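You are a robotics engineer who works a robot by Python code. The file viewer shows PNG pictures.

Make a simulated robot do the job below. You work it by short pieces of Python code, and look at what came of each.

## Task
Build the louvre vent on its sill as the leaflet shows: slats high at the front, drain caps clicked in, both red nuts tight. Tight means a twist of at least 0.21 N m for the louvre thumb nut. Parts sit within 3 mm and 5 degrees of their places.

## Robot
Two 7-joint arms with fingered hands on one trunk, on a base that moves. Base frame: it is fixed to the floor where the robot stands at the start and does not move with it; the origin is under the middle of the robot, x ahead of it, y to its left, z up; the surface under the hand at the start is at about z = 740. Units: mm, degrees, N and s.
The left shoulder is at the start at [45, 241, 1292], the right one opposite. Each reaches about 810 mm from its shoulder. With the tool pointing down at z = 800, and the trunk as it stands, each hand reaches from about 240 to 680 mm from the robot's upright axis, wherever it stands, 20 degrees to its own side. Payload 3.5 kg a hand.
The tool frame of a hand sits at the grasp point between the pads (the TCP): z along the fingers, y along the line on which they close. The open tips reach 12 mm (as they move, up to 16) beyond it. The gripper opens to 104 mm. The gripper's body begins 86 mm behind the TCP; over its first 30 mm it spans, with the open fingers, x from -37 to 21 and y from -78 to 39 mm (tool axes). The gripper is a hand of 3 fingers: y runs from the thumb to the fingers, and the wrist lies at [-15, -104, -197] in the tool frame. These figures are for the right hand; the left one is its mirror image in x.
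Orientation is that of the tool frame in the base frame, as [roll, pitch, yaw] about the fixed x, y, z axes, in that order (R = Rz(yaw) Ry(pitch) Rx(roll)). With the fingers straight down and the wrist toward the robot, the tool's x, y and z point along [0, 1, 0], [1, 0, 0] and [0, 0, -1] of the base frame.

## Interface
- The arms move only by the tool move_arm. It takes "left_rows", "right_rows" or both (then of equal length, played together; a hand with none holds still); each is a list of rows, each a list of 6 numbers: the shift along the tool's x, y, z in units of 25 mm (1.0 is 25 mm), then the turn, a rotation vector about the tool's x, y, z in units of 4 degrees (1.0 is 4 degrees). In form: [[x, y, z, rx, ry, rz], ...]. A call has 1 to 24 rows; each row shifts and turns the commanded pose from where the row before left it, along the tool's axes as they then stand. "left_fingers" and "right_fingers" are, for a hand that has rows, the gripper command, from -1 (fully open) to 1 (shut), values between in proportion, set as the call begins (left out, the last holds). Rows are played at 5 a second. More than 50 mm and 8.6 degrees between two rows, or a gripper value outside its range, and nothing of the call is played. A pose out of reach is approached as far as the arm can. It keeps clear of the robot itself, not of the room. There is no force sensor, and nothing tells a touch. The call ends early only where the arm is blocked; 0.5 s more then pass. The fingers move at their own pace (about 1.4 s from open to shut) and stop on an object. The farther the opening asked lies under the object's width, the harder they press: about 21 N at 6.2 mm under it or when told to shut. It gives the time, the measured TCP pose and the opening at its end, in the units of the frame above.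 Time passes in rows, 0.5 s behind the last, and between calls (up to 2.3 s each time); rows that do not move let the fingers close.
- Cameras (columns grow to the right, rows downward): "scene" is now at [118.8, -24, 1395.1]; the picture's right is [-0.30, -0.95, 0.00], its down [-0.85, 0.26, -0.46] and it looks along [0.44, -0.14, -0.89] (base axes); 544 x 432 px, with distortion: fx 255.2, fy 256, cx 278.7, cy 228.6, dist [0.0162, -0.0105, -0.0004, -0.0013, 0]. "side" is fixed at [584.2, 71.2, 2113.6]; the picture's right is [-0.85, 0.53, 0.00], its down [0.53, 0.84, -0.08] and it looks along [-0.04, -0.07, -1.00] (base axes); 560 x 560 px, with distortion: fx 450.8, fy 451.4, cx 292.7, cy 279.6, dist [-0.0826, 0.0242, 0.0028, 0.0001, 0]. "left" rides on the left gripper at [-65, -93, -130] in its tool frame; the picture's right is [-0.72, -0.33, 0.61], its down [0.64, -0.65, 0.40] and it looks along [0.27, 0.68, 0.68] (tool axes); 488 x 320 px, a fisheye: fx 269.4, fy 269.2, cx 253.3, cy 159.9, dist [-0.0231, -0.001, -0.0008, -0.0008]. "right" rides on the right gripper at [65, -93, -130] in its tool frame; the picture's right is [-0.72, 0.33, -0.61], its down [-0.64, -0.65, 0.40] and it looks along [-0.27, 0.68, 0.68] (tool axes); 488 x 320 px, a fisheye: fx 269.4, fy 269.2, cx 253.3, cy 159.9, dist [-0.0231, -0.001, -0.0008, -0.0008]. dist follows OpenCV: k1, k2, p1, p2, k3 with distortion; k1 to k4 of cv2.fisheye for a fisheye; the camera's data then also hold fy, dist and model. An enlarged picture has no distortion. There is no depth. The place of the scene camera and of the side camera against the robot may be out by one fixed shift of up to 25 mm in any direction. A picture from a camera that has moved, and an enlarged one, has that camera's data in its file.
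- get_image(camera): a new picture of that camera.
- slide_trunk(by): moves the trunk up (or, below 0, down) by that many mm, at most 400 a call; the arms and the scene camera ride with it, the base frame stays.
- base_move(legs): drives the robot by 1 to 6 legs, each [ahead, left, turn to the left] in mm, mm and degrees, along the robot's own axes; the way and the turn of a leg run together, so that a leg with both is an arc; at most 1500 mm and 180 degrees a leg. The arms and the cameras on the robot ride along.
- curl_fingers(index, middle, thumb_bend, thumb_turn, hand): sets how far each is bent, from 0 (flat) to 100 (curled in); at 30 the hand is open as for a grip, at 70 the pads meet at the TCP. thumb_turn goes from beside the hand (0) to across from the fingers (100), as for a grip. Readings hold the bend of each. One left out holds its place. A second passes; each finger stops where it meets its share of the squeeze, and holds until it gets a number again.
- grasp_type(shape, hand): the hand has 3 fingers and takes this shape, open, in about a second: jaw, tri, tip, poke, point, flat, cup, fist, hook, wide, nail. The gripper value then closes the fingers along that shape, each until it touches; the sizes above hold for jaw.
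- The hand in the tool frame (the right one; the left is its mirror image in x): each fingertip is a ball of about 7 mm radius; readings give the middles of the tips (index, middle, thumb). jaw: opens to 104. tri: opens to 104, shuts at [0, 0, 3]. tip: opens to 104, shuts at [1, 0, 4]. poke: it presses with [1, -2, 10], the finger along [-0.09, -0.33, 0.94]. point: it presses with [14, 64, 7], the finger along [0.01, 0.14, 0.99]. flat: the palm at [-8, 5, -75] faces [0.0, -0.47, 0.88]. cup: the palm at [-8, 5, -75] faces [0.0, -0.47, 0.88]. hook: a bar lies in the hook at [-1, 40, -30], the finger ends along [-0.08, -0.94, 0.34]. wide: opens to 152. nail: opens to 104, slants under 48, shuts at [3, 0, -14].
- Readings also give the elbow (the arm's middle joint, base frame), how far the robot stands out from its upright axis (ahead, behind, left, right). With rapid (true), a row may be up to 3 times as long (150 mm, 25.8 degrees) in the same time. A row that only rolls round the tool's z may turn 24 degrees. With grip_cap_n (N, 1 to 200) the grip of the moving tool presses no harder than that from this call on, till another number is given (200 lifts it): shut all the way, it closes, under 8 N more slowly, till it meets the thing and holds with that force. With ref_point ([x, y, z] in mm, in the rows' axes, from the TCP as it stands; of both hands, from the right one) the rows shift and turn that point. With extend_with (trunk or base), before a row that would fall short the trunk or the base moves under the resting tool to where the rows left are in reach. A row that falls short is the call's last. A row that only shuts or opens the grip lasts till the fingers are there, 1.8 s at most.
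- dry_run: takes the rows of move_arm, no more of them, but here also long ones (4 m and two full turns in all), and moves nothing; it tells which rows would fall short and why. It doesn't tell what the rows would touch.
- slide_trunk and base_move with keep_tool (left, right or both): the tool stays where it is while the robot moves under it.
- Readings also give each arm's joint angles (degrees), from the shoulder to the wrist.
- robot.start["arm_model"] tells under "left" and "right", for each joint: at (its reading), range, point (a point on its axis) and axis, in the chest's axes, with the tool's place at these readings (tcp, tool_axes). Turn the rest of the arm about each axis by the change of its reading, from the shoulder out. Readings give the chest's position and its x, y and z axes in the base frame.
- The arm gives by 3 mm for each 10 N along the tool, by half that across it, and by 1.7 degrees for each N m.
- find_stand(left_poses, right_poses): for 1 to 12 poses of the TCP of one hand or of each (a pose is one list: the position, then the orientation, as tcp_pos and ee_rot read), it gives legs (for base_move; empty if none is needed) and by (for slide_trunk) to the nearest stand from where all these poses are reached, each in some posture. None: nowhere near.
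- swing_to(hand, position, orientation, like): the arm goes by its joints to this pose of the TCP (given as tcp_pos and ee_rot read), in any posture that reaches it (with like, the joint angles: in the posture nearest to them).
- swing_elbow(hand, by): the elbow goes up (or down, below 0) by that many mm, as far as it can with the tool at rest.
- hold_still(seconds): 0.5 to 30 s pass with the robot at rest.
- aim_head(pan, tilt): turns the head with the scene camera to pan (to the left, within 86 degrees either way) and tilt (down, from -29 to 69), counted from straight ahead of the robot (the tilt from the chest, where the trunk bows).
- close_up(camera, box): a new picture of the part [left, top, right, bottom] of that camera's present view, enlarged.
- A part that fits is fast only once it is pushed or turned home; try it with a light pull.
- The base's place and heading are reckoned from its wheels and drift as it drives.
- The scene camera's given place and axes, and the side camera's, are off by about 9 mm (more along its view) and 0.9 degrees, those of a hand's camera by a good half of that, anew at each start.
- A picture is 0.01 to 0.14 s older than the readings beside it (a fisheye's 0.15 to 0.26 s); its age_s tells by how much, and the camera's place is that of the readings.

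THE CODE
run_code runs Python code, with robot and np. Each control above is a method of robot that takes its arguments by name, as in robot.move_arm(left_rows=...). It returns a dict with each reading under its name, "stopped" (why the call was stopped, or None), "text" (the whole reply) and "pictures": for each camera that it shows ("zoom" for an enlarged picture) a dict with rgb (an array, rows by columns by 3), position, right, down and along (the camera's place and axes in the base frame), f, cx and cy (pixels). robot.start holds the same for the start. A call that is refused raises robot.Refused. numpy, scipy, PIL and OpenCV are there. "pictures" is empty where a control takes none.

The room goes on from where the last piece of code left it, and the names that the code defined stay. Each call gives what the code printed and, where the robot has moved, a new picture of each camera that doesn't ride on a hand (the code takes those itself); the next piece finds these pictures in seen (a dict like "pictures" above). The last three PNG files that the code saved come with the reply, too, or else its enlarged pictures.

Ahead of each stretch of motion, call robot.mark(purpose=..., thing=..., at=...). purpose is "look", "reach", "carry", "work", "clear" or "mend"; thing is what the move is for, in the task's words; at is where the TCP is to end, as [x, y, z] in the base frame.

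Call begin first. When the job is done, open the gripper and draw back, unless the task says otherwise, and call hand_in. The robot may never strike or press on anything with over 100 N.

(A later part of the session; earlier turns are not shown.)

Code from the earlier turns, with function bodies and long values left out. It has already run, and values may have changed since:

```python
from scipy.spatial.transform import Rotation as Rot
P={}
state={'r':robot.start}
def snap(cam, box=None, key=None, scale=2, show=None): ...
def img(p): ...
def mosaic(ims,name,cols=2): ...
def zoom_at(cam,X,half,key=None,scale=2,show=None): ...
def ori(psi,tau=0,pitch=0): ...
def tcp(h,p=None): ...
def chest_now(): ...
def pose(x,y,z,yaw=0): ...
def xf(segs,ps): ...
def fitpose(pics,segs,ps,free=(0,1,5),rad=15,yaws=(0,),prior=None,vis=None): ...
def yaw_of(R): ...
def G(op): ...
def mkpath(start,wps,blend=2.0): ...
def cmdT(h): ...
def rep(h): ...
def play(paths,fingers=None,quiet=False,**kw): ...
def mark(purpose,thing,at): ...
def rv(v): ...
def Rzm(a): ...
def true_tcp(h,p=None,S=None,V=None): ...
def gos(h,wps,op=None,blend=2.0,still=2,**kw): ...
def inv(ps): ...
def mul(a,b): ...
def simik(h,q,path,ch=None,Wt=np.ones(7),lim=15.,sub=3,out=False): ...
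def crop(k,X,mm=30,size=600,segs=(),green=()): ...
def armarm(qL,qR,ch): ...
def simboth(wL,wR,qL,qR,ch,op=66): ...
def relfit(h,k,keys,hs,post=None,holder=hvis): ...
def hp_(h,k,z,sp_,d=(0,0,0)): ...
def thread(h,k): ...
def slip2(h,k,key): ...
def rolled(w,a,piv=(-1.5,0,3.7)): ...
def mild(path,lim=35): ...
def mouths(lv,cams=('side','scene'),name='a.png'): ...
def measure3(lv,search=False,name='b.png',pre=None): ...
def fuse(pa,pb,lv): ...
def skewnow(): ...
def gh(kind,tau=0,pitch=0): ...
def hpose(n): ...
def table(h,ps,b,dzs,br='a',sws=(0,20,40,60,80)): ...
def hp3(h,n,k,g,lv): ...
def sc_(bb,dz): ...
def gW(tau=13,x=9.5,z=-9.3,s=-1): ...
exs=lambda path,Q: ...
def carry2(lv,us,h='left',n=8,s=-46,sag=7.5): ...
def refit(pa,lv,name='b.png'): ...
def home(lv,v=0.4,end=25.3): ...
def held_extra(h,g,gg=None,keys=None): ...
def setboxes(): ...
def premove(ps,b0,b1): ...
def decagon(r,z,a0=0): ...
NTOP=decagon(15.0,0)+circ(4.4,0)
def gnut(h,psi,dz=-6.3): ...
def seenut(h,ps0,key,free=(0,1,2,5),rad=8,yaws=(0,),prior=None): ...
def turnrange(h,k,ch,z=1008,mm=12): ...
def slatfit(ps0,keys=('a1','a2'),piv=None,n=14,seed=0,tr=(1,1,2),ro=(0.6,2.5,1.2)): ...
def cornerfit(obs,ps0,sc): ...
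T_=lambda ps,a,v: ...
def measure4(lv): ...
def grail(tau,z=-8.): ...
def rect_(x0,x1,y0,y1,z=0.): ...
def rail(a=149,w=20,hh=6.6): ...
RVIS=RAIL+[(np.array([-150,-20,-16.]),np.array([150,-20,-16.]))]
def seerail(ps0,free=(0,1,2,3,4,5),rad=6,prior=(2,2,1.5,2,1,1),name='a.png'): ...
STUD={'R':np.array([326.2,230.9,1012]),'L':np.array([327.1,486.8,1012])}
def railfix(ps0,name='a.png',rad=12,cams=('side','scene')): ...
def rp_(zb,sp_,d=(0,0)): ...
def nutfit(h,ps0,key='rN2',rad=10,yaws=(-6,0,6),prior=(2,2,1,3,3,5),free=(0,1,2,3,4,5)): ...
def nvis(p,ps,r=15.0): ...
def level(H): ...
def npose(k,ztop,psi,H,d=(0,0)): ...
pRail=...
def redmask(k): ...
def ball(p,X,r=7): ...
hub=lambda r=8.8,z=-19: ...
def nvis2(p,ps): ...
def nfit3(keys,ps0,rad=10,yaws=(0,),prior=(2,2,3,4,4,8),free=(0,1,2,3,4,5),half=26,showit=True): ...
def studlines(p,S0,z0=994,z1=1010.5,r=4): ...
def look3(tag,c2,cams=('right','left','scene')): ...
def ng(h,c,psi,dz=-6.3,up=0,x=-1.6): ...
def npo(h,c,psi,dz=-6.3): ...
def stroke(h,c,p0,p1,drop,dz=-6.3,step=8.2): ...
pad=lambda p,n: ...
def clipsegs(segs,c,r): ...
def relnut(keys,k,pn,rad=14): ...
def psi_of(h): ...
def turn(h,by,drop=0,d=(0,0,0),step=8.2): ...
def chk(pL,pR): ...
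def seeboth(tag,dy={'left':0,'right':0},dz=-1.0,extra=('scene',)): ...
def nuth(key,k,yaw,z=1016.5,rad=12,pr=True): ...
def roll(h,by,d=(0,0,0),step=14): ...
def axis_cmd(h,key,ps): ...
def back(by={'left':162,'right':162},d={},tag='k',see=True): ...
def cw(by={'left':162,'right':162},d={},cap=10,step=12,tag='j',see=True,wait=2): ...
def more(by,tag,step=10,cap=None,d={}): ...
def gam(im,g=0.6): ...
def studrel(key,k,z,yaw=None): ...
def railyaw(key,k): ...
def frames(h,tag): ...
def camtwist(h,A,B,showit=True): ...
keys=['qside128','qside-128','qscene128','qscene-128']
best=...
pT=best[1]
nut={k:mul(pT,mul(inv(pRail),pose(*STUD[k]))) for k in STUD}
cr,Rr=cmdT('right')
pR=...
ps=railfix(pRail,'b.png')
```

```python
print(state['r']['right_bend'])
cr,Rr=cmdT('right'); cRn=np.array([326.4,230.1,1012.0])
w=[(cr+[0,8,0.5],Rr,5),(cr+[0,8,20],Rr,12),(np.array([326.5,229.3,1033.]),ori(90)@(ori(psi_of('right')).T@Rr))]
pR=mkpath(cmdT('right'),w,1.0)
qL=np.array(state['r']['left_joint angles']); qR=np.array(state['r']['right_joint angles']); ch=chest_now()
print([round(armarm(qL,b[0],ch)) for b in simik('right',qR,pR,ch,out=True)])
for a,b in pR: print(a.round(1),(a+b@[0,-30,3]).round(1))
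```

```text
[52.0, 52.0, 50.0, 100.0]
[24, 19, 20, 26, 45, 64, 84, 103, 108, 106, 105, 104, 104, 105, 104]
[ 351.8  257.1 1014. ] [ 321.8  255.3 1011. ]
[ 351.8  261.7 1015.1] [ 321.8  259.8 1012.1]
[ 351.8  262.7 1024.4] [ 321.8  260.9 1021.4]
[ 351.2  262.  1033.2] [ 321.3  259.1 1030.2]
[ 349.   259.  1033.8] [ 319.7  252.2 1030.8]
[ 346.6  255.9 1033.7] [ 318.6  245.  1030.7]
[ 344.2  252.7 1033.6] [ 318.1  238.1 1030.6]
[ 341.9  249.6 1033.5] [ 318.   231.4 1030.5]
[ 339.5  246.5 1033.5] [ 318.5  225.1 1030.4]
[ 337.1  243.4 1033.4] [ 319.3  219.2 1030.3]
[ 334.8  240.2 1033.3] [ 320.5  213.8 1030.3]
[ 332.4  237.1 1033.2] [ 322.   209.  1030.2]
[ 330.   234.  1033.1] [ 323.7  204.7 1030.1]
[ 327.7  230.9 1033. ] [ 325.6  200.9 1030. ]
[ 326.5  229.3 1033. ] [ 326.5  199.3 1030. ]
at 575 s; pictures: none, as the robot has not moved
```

```python
mark('mend','red nut',pR[-1][0])
play({'right':pR+[pR[-1]]*2}); print(state['r']['right_fingertips'],state['r']['right_bend'])
def seez(h,key,c,yaw0=None,showit=False):
    zoom_at(h,c-[0,0,8],50,key,2); best=None
    for y in np.arange(0,36,6):
        ps,e,n=fitpose([key],None,pose(*c,y),free=(0,1,5),rad=16,prior=(3,3,10),vis=nvis)
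        if best is None or n/(e+0.1)>best[0]: best=(n/(e+0.1),ps,e,n)
    _,ps,e,n=best; t=true_tcp(h,P[key]); inh=mul(inv(t),ps)[0]; cm=cmdT(h)
    print(h,'nut',ps[0].round(1),'yaw%36',round(yaw_of(ps[1])%36,1),'in hand',inh.round(1),'axis in cmd frame',(cm[0]+cm[1]@inh).round(1),round(e,2),n,'tips',state['r'][h+'_fingertips'])
    return ps,inh,crop(key,ps[0]-[0,0,8],30,600,xf(nvis(P[key],ps),ps))
nL,hL,i1=seez('left','Ale',np.array([327.4,486,1011.8])); nR,hR,i2=seez('right','Ari',np.array([326.4,230.1,1011.9]))
zoom_at('scene',cRn-[0,0,8],24,'Asc',2); mosaic([i1,i2,crop('Asc',cRn-[0,0,8],30,600,xf(nvis(P['Asc'],nR),nR))],'a.png',3)
for k,s,z in (('Ale','L',1011.8),('Ari','R',1011.9)): print(k,np.round(studrel(k,s,z)[:-1],2))
```

```text
right t=578.3 tcp [ 326.66  230.54 1032.2 ] off cmd [ 0.16  1.24 -0.8 ] [ 0.13  0.01 -0.08] open 46.2 q [82, 60, -82, 112, 96, -55, -22] elbow [ 231. -131. 1235.] chest z 1271.6
[[6.1, 29.9, 4.4], [-10.8, 29.8, 4.0], [-0.2, -30.6, 3.6]] [52.0, 52.0, 52.0, 100.0]
left nut [ 328.   486.3 1011.8] yaw%36 3.5 in hand [ 1.5  0.1 -2.5] axis in cmd frame [ 328.   487.4 1014. ] 0.14 158 tips [[-6.8, 30.2, 3.8], [10.8, 29.8, 3.8], [0.0, -29.8, 3.5]]
right nut [ 327.6  231.  1011.9] yaw%36 17.6 in hand [-1.1  0.5 20.3] axis in cmd frame [ 327.6  229.8 1012.7] 0.09 168 tips [[6.1, 29.9, 4.4], [-10.8, 29.8, 4.0], [-0.2, -30.6, 3.6]]
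Ale [ 0.35 -0.14  3.5   0.13  0.07 24.  ]
Ari [ 0.34 -0.14 17.52  0.09  0.12 28.  ]
at 578 s; pictures: scene, side, a.png
```

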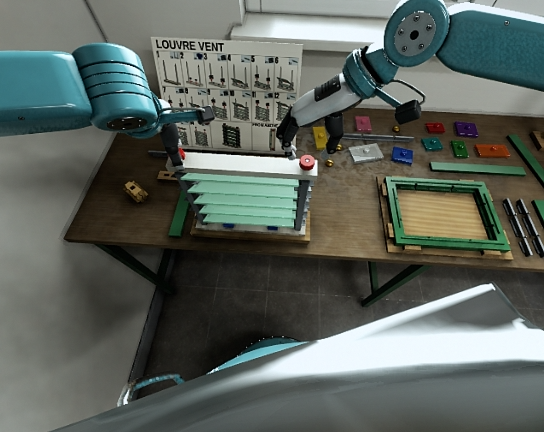

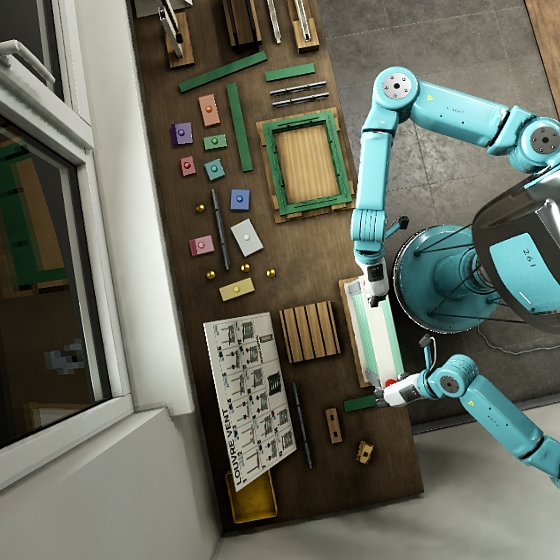

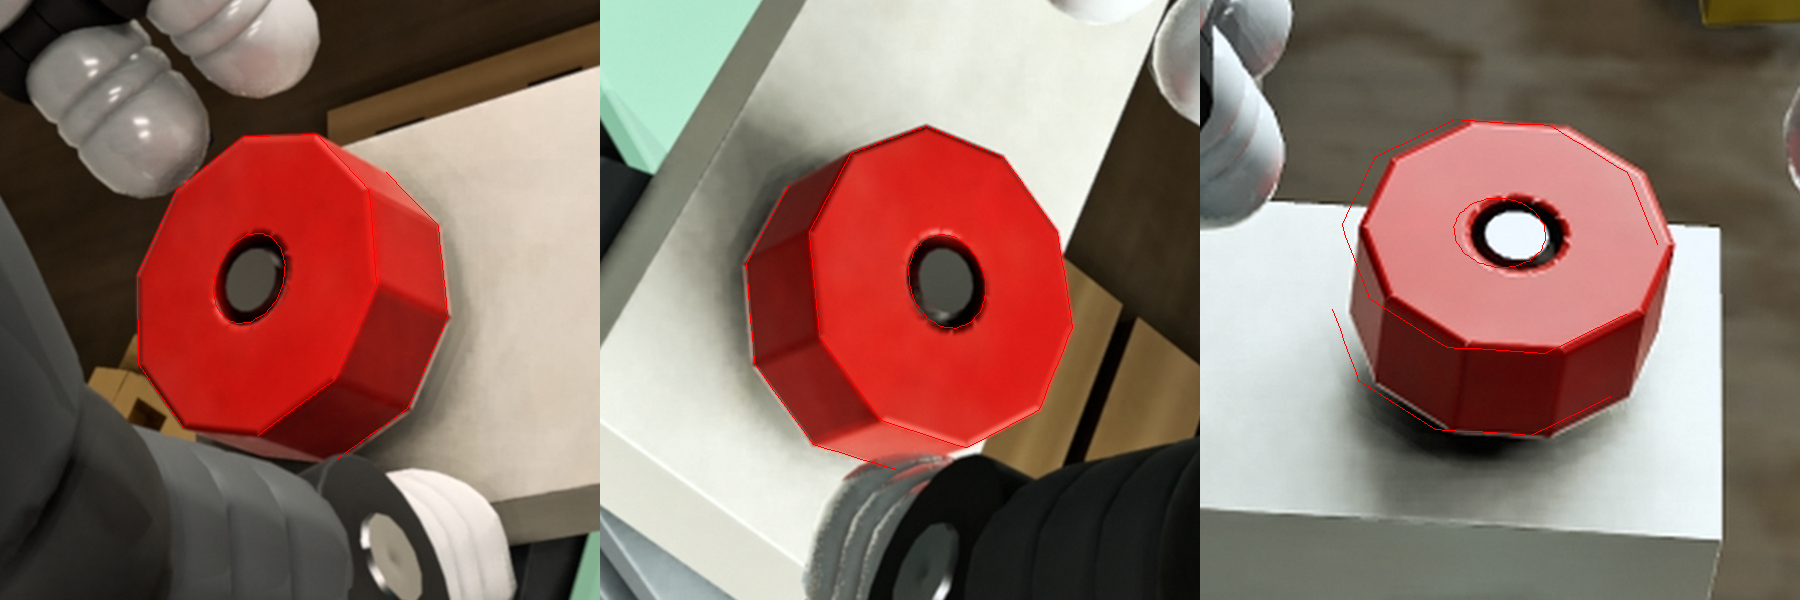

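```python
XY={'left':np.array([1.3,0.0]),'right':np.array([-1.0,-0.8])}
cr,Rr=cmdT('right'); R2=Rzm(20)@Rr; tgt=np.r_[327.5,229.8,1010.0]-R2@np.r_[XY['right'],0]
mark('reach','red nut',tgt)
gos('right',[(tgt,R2,10)],blend=1.0,still=2)
nR,hR,i2=seez('right','Bri',np.array([326.4,230.1,1011.9])); i2.save('a.png')
```

```text
right t=579.8 tcp [ 327.26  230.65 1009.9 ] off cmd [ 0.97  0.44 -0.1 ] [0.12 0.06 0.02] open 46.2 q [78, 54, -80, 102, 108, -62, -50] elbow [ 239. -109. 1218.] chest z 1271.6
right nut [ 327.5  230.9 1011.9] yaw%36 17.5 in hand [-1.  -0.2 -2.3] axis in cmd frame [ 327.3  230.3 1012.4] 0.08 169 tips [[6.1, 29.9, 4.4], [-10.8, 29.8, 4.0], [-0.2, -30.6, 3.6]]
at 580 s; pictures: scene, side, a.png
```

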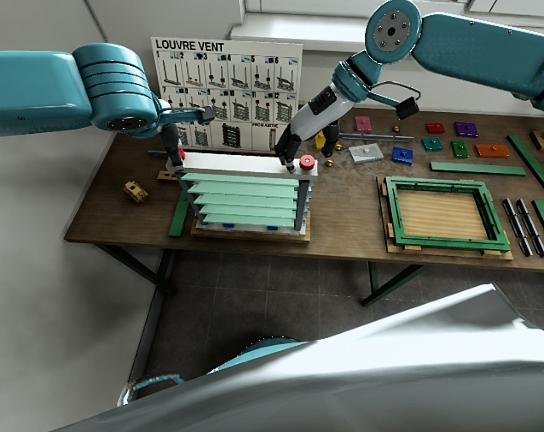

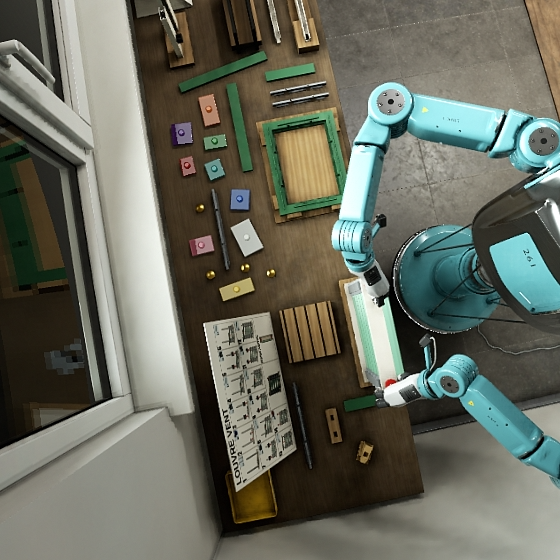

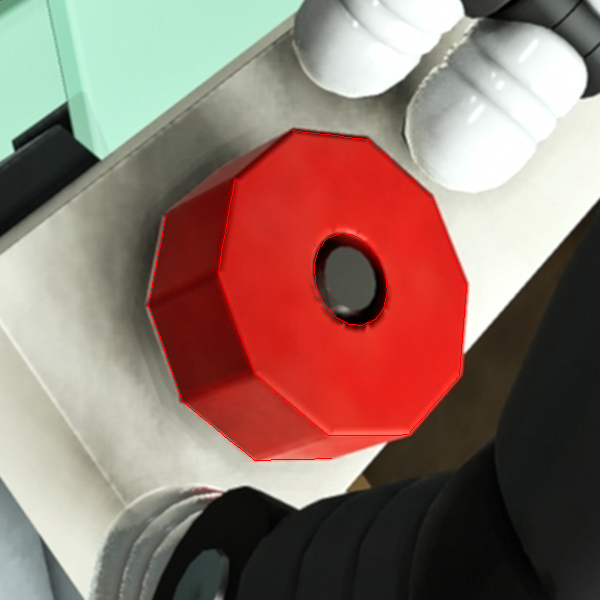

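```python
XY['right']=np.array([-1.0,-0.3]); YAW={'left':yaw_of(nL[1]),'right':yaw_of(nR[1])}; CN={'left':np.array([327.4,486,1011.8]),'right':np.array([326.4,230.1,1011.9])}
def twist(by,tag,close=False):
    paths={}
    for h,a in by.items():
        c,R=cmdT(h); ax=c+R@np.r_[XY[h],3.5]; n=int(np.ceil(a/4.5))
        paths[h]=([(c,R)]*3 if close else [])+[(ax+Rzm(-a*x)@(c-ax),Rzm(-a*x)@R) for x in np.arange(1,n+1)/n]
    mark('work','red nut',list(paths.values())[0][-1][0])
    play({h:p+[p[-1]] for h,p in paths.items()},{h:1.0 for h in by} if close else None,**({'grip_cap_n':200} if close else {}))
    ims=[]
    for h in by:
        ps,inh,im=seez(h,tag+h[:2],CN[h]); y=yaw_of(ps[1]); print('   nut turned',round((YAW[h]-y+6)%36-6,1),'of',by[h]); YAW[h]=y; ims.append(im)
    mosaic(ims,'a.png',2)
twist({'left':16,'right':16},'C',True)
```

```text
left t=583.0 tcp [ 327.13  486.6  1011.1 ] off cmd [-1.07  0.78 -0.4 ] [-0.02 -0.05  0.42] open 18.4 q [98, 26, -106, 101, 53, -62, 77] elbow [  43.  687. 1279.] chest z 1271.5
right t=583.0 tcp [ 326.68  230.76 1009.9 ] off cmd [ 0.37  0.26 -0.1 ] [0.12 0.22 0.22] open 19.0 q [78, 59, -81, 109, 97, -54, -29] elbow [ 229. -126. 1219.] chest z 1271.5
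left nut [ 327.9  487.7 1011.8] yaw%36 2.8 in hand [ 0.9  1.3 -1.5] axis in cmd frame [ 329.4  486.9 1013. ] 0.09 111 tips [[-6.4, 16.6, 4.1], [11.3, 16.1, 2.7], [-5.0, -17.8, 3.3]]
   nut turned 0.7 of 16
right nut [ 328.4  230.5 1011.9] yaw%36 18.1 in hand [-2.5  0.1 -2. ] axis in cmd frame [ 328.8  230.8 1012. ] 0.09 131 tips [[6.5, 15.7, 3.1], [-10.2, 15.7, 3.7], [-3.6, -19.6, 3.1]]
   nut turned -0.5 of 16
at 583 s; pictures: scene, side, a.png
```

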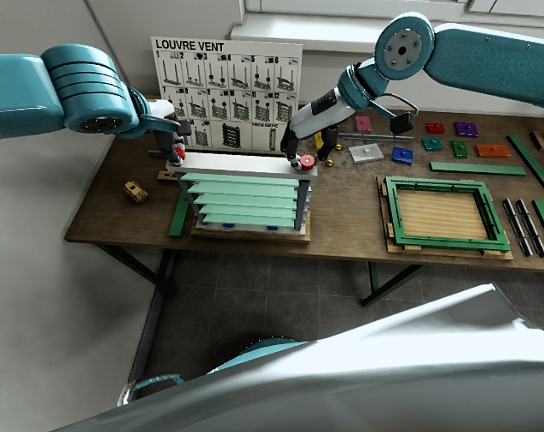

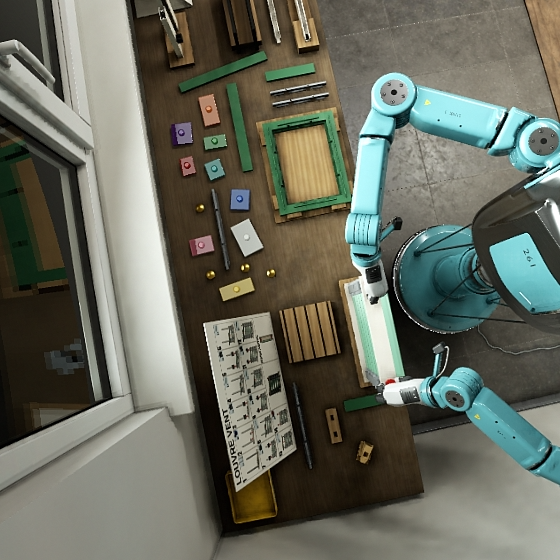

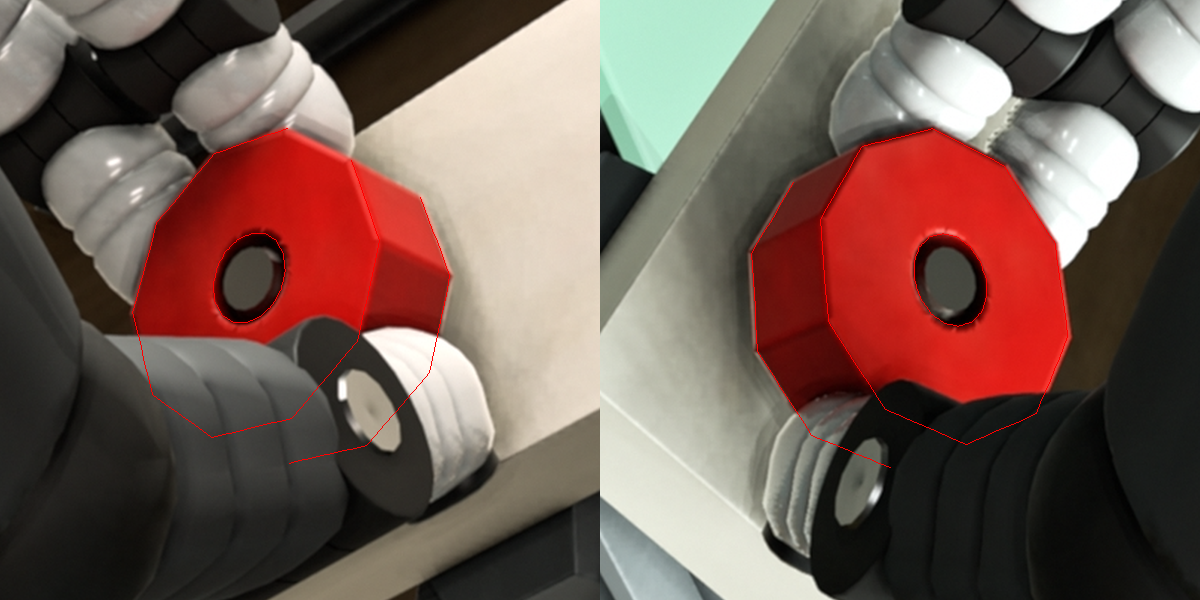

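```python
twist({'left':9,'right':10},'D')
FL=frames('left','ga'); FR=frames('right','ha')
```

```text
left t=584.4 tcp [ 328.51  483.8  1009.  ] off cmd [ 0.51 -2.01 -2.5 ] [-0.02 -0.04  0.32] open 18.5 q [99, 27, -107, 101, 56, -55, 67] elbow [  38.  694. 1284.] chest z 1271.2
right t=584.4 tcp [ 327.15  230.93 1009.9 ] off cmd [ 0.79  0.26 -0.1 ] [0.15 0.2  0.62] open 17.8 q [80, 60, -84, 114, 89, -50, -14] elbow [ 227. -136. 1226.] chest z 1271.2
left nut [ 327.7  485.1 1011.8] yaw%36 31.3 in hand [ 1.1  0.2 -3. ] axis in cmd frame [ 328.3  486.9 1014.5] 0.07 118 tips [[-6.4, 16.6, 4.1], [12.3, 16.0, 4.0], [-2.7, -17.8, 3.0]]
   nut turned 7.5 of 9
right nut [ 328.2  230.5 1011.9] yaw%36 17.4 in hand [-1.9  0.1 -2.2] axis in cmd frame [ 328.2  230.6 1012.2] 0.08 115 tips [[7.3, 15.2, 3.4], [-11.9, 15.7, 4.0], [-4.2, -19.2, 2.1]]
   nut turned 0.7 of 10
at 584 s; pictures: scene, side, a.png
```

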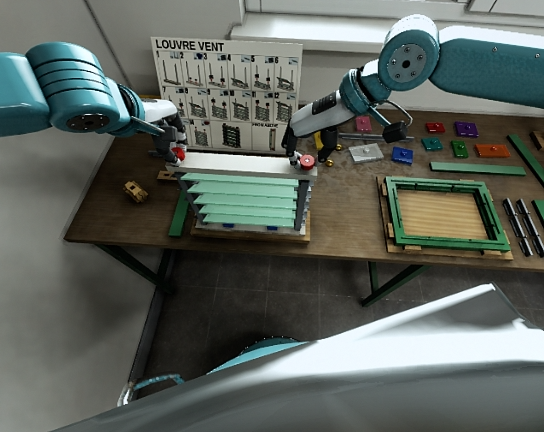

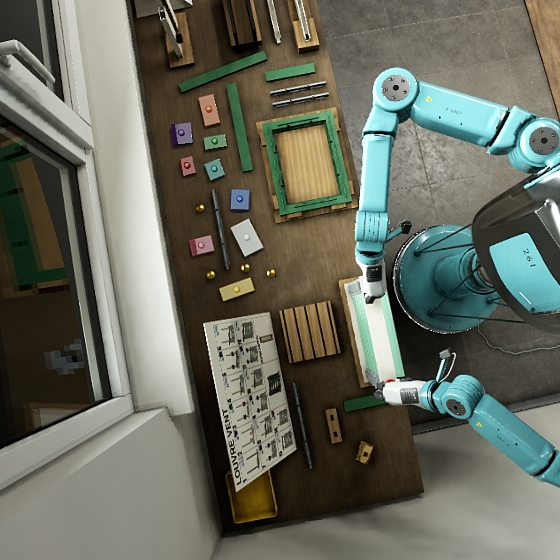

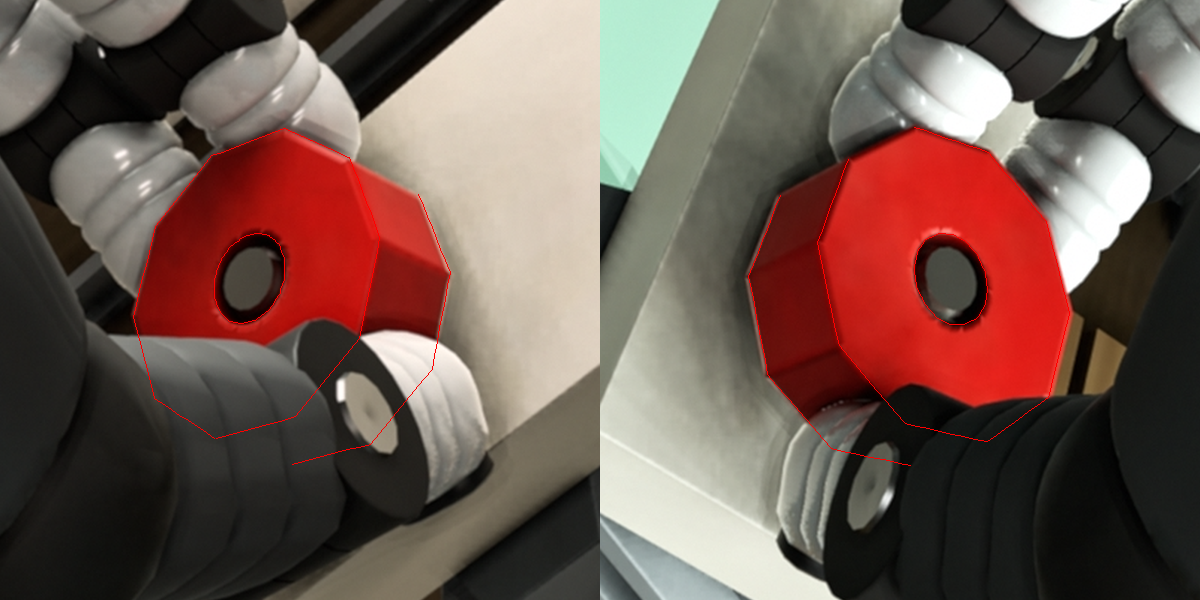

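```python
twist({'left':18},'E'); rep('right')
```

```text
left t=585.6 tcp [ 327.44  484.36 1009.9 ] off cmd [-0.16 -1.51 -1.6 ] [0.09 0.03 0.32] open 18.5 q [99, 30, -108, 97, 68, -43, 40] elbow [  27.  703. 1283.] chest z 1271.3
left nut [ 328.7  487.2 1011.8] yaw%36 14.1 in hand [ 2.9  0.4 -2.4] axis in cmd frame [ 329.   488.5 1013.9] 0.09 123 tips [[-6.9, 15.8, 4.1], [12.3, 16.0, 4.0], [-2.1, -17.9, 2.9]]
   nut turned 17.2 of 18
right t=585.6 tcp [ 327.43  231.04 1010.  ] off cmd [ 1.07  0.37 -0.  ] [0.14 0.1  0.72] open 17.3 q [80, 60, -84, 114, 89, -50, -14] elbow [ 229. -133. 1226.] chest z 1271.3
at 586 s; pictures: scene, side, a.png
```

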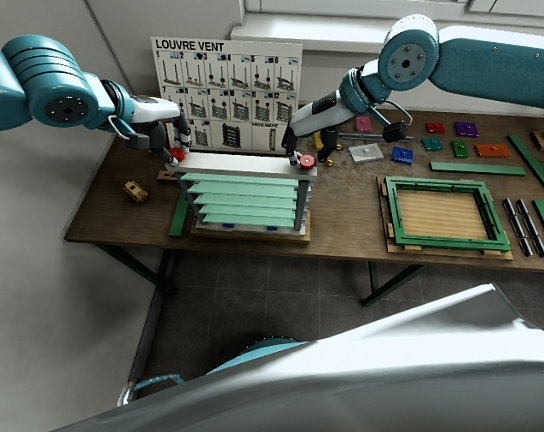

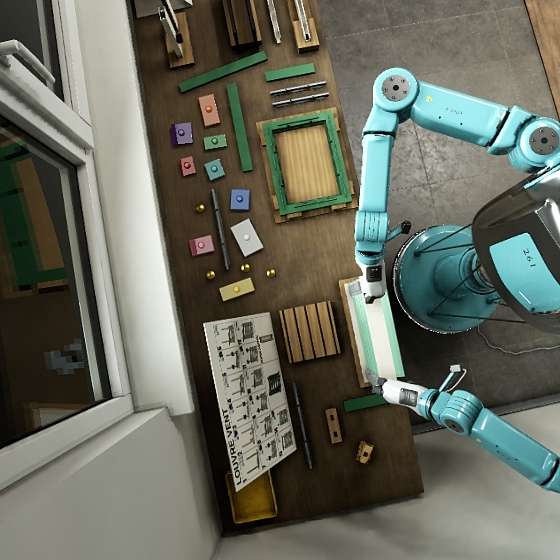

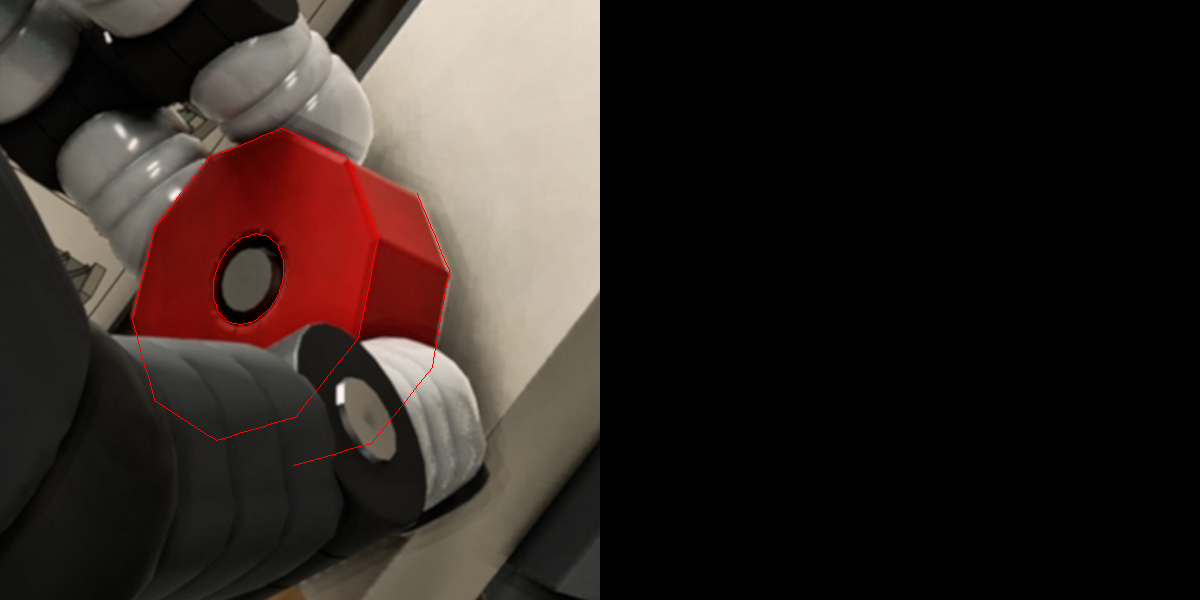

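```python
XY['left']=np.array([2.2,0.3])
twist({'left':18},'F'); rep('right'); print(np.round(studrel('Fle','L',1011.6)[:-1],2))
```

```text
left t=586.8 tcp [ 326.34  483.31 1010.4 ] off cmd [-0.69 -2.97 -1.1 ] [0.01 0.06 0.72] open 18.4 q [98, 30, -106, 91, 90, -39, 4] elbow [  24.  706. 1274.] chest z 1271.1
left nut [ 328.3  486.3 1011.8] yaw%36 3.6 in hand [ 2.8  0.2 -2.2] axis in cmd frame [ 328.9  488.4 1013.7] 0.1 131 tips [[-6.9, 15.8, 4.1], [11.7, 14.8, 3.0], [-3.9, -18.1, 2.9]]
   nut turned 10.5 of 18
right t=586.8 tcp [ 327.56  230.98 1010.  ] off cmd [ 1.2   0.31 -0.  ] [0.15 0.2  0.72] open 17.3 q [80, 60, -84, 114, 89, -50, -14] elbow [ 229. -133. 1226.] chest z 1271.1
[-0.14  0.28  3.14  0.11  0.12 26.  ]
at 587 s; pictures: scene, side, a.png
```

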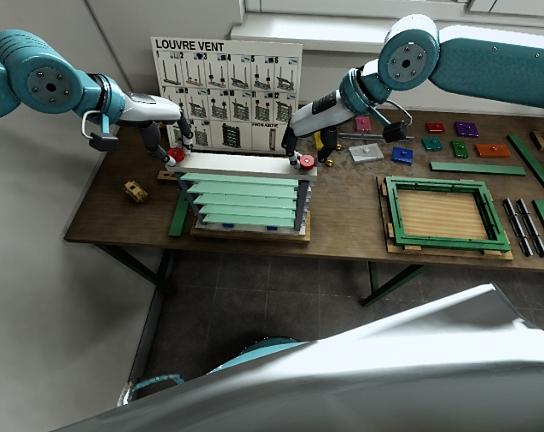

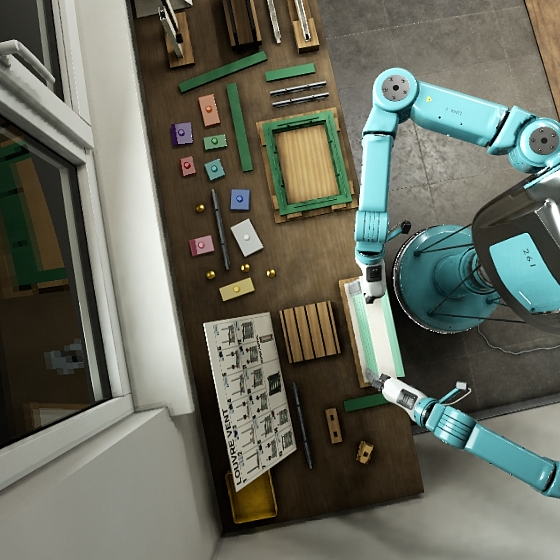

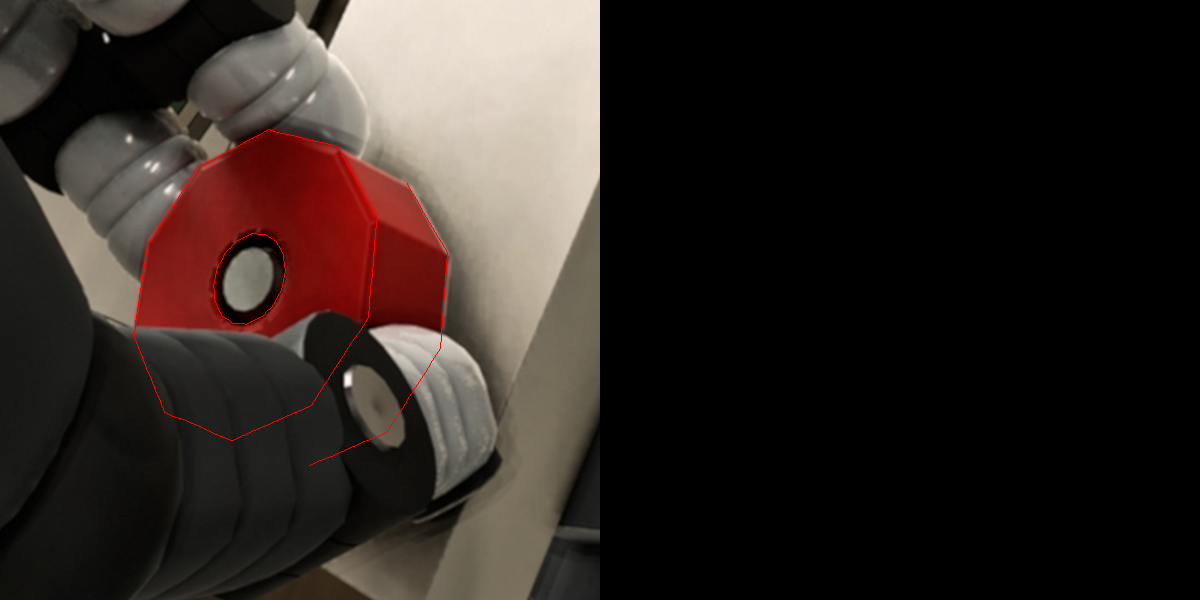

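```python
FL=frames('left','ga'); FR=frames('right','ha')
mark('clear','red nut',cmdT('left')[0])
play({'left':[cmdT('left')]*3,'right':[cmdT('right')]*3},{'left':G(50),'right':G(50)})
FL2=frames('left','gb'); FR2=frames('right','hb')
x=camtwist('left',FL,FL2); x=camtwist('right',FR,FR2)
ims=[seez(h,'G'+h[:2],CN[h])[2] for h in ('left','right')]; mosaic(ims,'a.png',2); print({h:round(YAW[h]%36,1) for h in YAW})
```

```text
left t=589.4 tcp [ 325.32  486.02 1011.2 ] off cmd [-1.72 -0.26 -0.3 ] [-0.14  0.18  0.02] open 49.7 q [98, 31, -106, 90, 91, -39, 2] elbow [  22.  706. 1275.] chest z 1271.1
right t=589.4 tcp [ 325.53  230.43 1010.9 ] off cmd [-0.84 -0.24  0.9 ] [0.24 0.09 0.02] open 49.0 q [80, 60, -84, 114, 88, -50, -13] elbow [ 228. -132. 1227.] chest z 1271.1
left hand moved [-0.04  0.73  0.03] turned [ 0.03  0.03 -2.44] n 244 of 289 inl 75 med 1.64 -> twist N m 1.438
right hand moved [-0.19  0.06  0.25] turned [-0.02  0.02 -0.57] n 257 of 319 inl 93 med 1.09 -> twist N m 0.334
left nut [ 328.2  487.6 1011.8] yaw%36 4.4 in hand [ 2.5  1.4 -1.6] axis in cmd frame [ 329.6  487.4 1013.1] 0.12 155 tips [[-6.3, 32.3, 4.4], [11.0, 32.5, 3.4], [0.0, -33.5, 3.5]]
right nut [ 328.   230.7 1011.9] yaw%36 17.1 in hand [-1.4  0.5 -1.1] axis in cmd frame [ 327.8  231.  1011.1] 0.06 142 tips [[6.7, 30.5, 4.0], [-12.1, 32.4, 3.6], [-0.2, -33.1, 2.8]]
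{'left': np.float64(3.6), 'right': np.float64(17.4)}
at 589 s; pictures: scene, side, b.png, a.png
```

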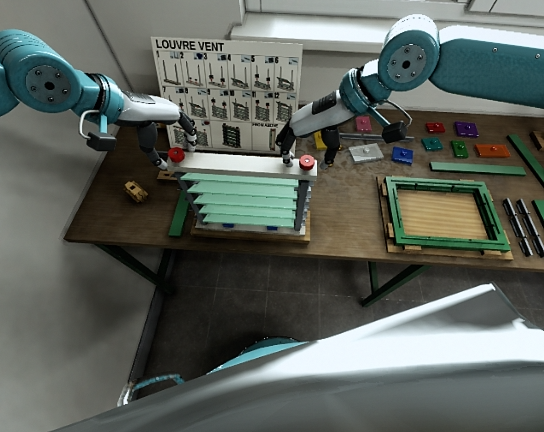

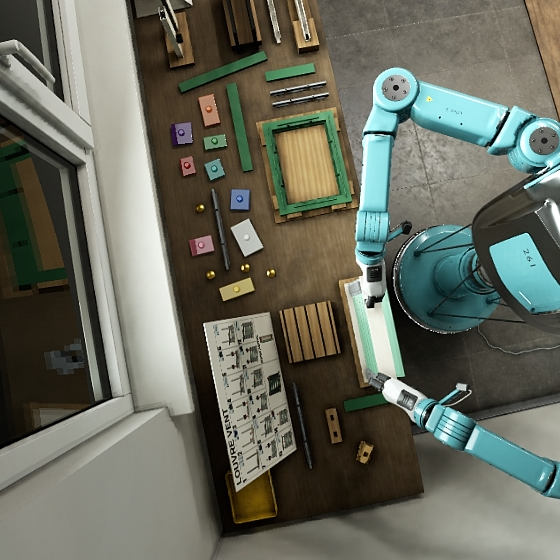

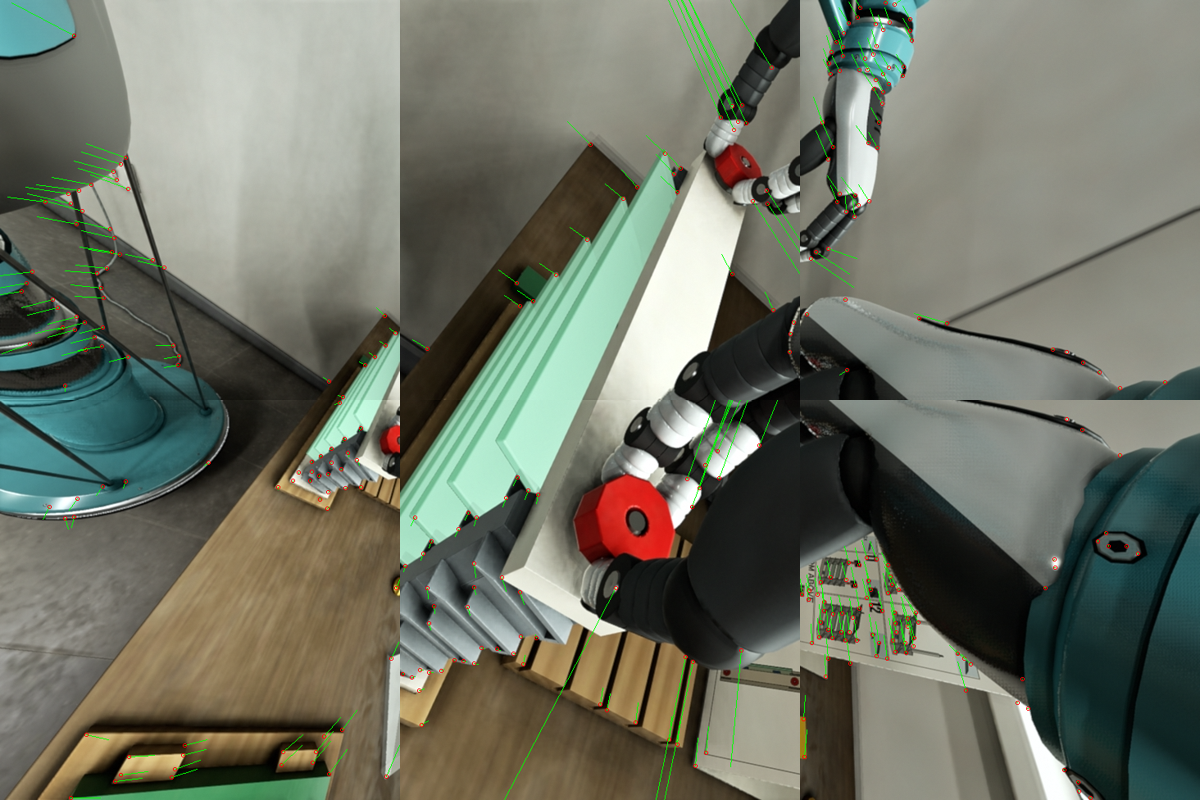

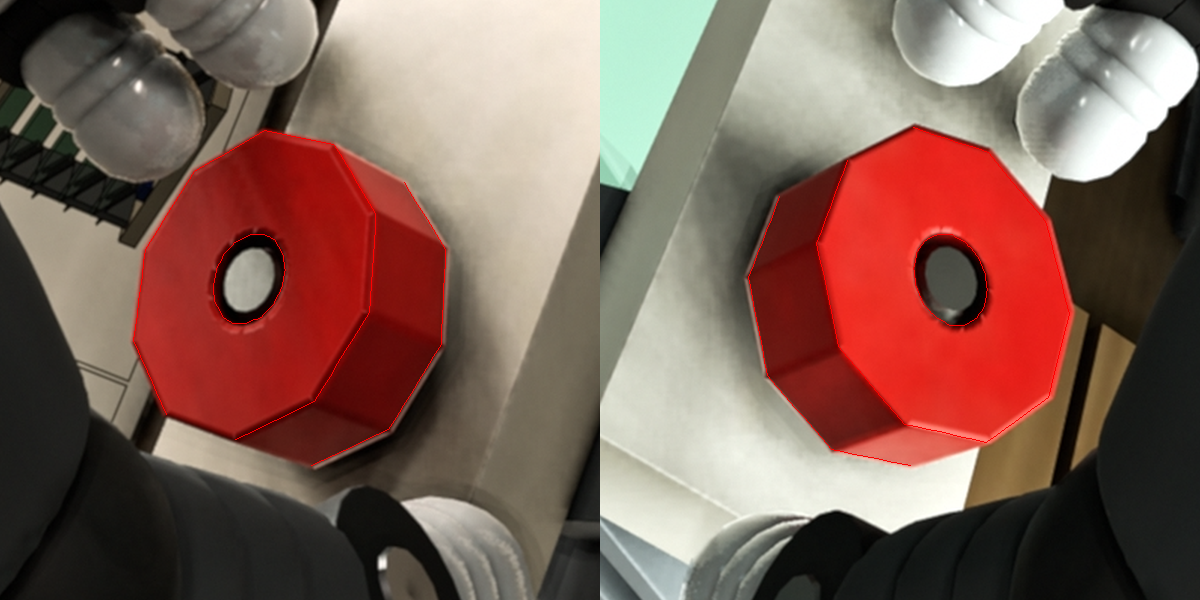

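```python
cl,Rl=cmdT('left'); print(psi_of('left')); ax=cl+Rl@[2.2,1.0,0]; XY['left']=np.array([1.0,0.0])
R2=Rzm(-11.5-psi_of('left'))@Rl; tgt=ax-R2@np.r_[XY['left'],0]-[0,0,0.4]; print(ax,tgt-cl)
mark('reach','red nut',tgt)
gos('left',[(tgt,R2)],op=46,blend=1.0,still=2)
ps,inh,im=seez('left','Hle',CN['left']); YAW['left']=yaw_of(ps[1])
```

```text
-37.00015237396805
[ 329.16  487.44 1011.49] [ 1.92  0.18 -0.4 ]
left t=590.9 tcp [ 328.01  486.82 1009.  ] off cmd [-0.95  0.37 -2.1 ] [-0.15 -0.12  0.12] open 46.8 q [100, 29, -110, 98, 63, -46, 52] elbow [  30.  703. 1288.] chest z 1271.4
left nut [ 327.2  486.6 1011.8] yaw%36 4.7 in hand [-0.7 -0.7 -3.4] axis in cmd frame [ 328.2  485.9 1014.5] 0.12 153 tips [[-6.1, 29.7, 4.3], [10.6, 29.4, 3.7], [-0.4, -31.3, 2.0]]
at 591 s; pictures: scene, side, 2715_zoom.png
```

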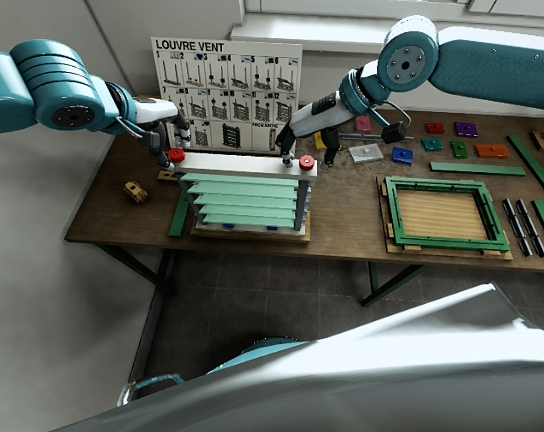

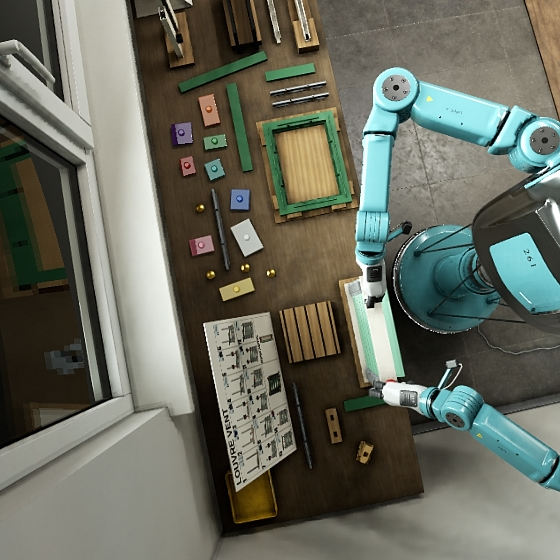

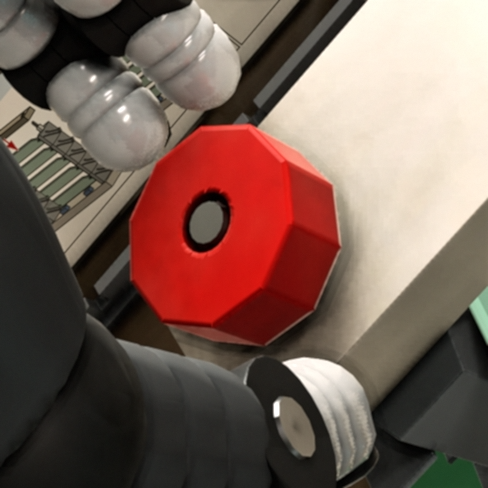

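```python
c,R=cmdT('left'); c=c+R@[-1.0,0.3,0]; ax=c+R@[1.0,0,3.5]
path=[(c,R)]*5+[(ax+Rzm(-a)@(c-ax),Rzm(-a)@R) for a in np.linspace(4.5,27,6)]
mark('work','red nut',path[-1][0])
play({'left':path+[path[-1]]*3},{'left':1.0},grip_cap_n=200)
ps,inh,im=seez('left','Ile',CN['left']); print('turned',round((YAW['left']-yaw_of(ps[1])+6)%36-6,1)); im.save('a.png'); FL=frames('left','ga')
```

```text
left t=594.1 tcp [ 328.25  486.48 1008.6 ] off cmd [-0.38  0.87 -2.5 ] [0.02 0.06 0.61] open 19.4 q [98, 30, -107, 89, 93, -38, 0] elbow [  27.  704. 1277.] chest z 1271.1
left nut [ 327.7  486.5 1011.8] yaw%36 4.4 in hand [-0.6 -0.1 -2.8] axis in cmd frame [ 328.2  485.1 1013.9] 0.13 123 tips [[-5.9, 17.0, 4.7], [11.7, 13.3, 2.2], [-5.3, -20.3, 3.0]]
turned 0.4
at 594 s; pictures: scene, side, a.png
```

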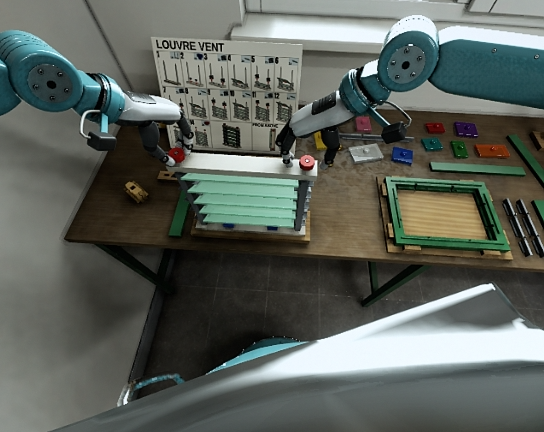

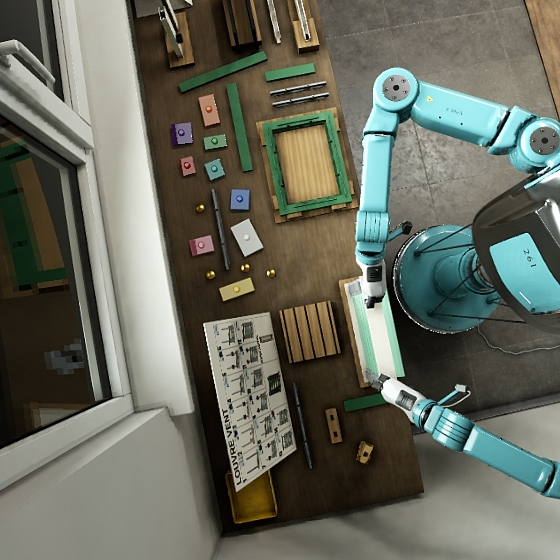

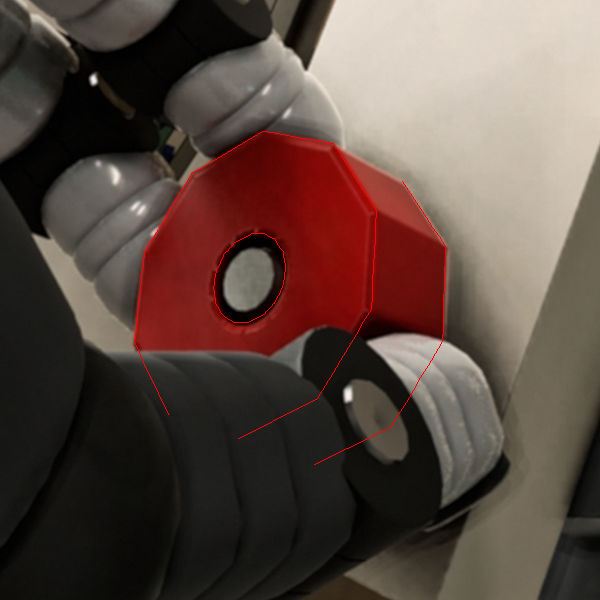

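```python
mark('clear','red nut',cmdT('left')[0])
play({'left':[cmdT('left')]*3},{'left':G(52)})
FL2=frames('left','gb'); x=camtwist('left',FL,FL2,False)
ims=[seez(h,'J'+h[:2],CN[h])[2] for h in ('left','right')]; mosaic(ims,'a.png',2)
state['skip']=['louvre']
cl,Rl=cmdT('left'); cr,Rr=cmdT('right')
wL=[(cl+[0,0,35],Rl,20),(np.array([250,600,1100.]),ori(-30))]; wR=[(cr+[0,0,35],Rr,20),(np.array([270,60,1090.]),ori(60))]
_=simboth(wL,wR,np.array(state['r']['left_joint angles']),np.array(state['r']['right_joint angles']),chest_now(),op=52)
```

```text
left t=596.1 tcp [ 328.28  485.54 1009.2 ] off cmd [-0.35 -0.07 -1.9 ] [-0.05 -0.02  0.02] open 51.5 q [98, 30, -107, 89, 94, -38, -1] elbow [  27.  704. 1277.] chest z 1271.1
left hand moved [-0.22 -0.51  0.28] turned [ 0.   -0.04 -0.6 ] n 326 of 391 inl 282 med 0.25 -> twist N m 0.353
left nut [ 326.9  486.3 1011.8] yaw%36 4.3 in hand [-0.4 -0.8 -3.4] axis in cmd frame [ 327.8  485.8 1014.5] 0.08 155 tips [[-6.4, 33.3, 4.4], [10.7, 33.1, 3.3], [0.1, -33.9, 2.6]]
right nut [ 328.   230.5 1011.9] yaw%36 17.3 in hand [-1.4  0.3 -1.1] axis in cmd frame [ 327.8  230.8 1011.1] 0.06 143 tips [[6.7, 30.5, 4.0], [-12.1, 32.4, 3.6], [-0.2, -33.1, 2.8]]
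 left 8 rows; margin 38 (j4) min|q6| 39 err 0.0 {'postL': 14, 'stackL': 21, 'rail': 5} q [110, 55, -105, 106, 99, -49, -2] elbow [ -91.  773. 1315.]
 right 8 rows; margin 6 (j4) min|q6| 51 err 0.0 {'postR': 18, 'stackR': 24, 'rail': 5} q [86, 102, -78, 138, 96, -54, -4] elbow [  54. -255. 1281.]
  arm-arm [145, 164, 289, 365] end 365 {}
at 596 s; pictures: scene, side, a.png
```

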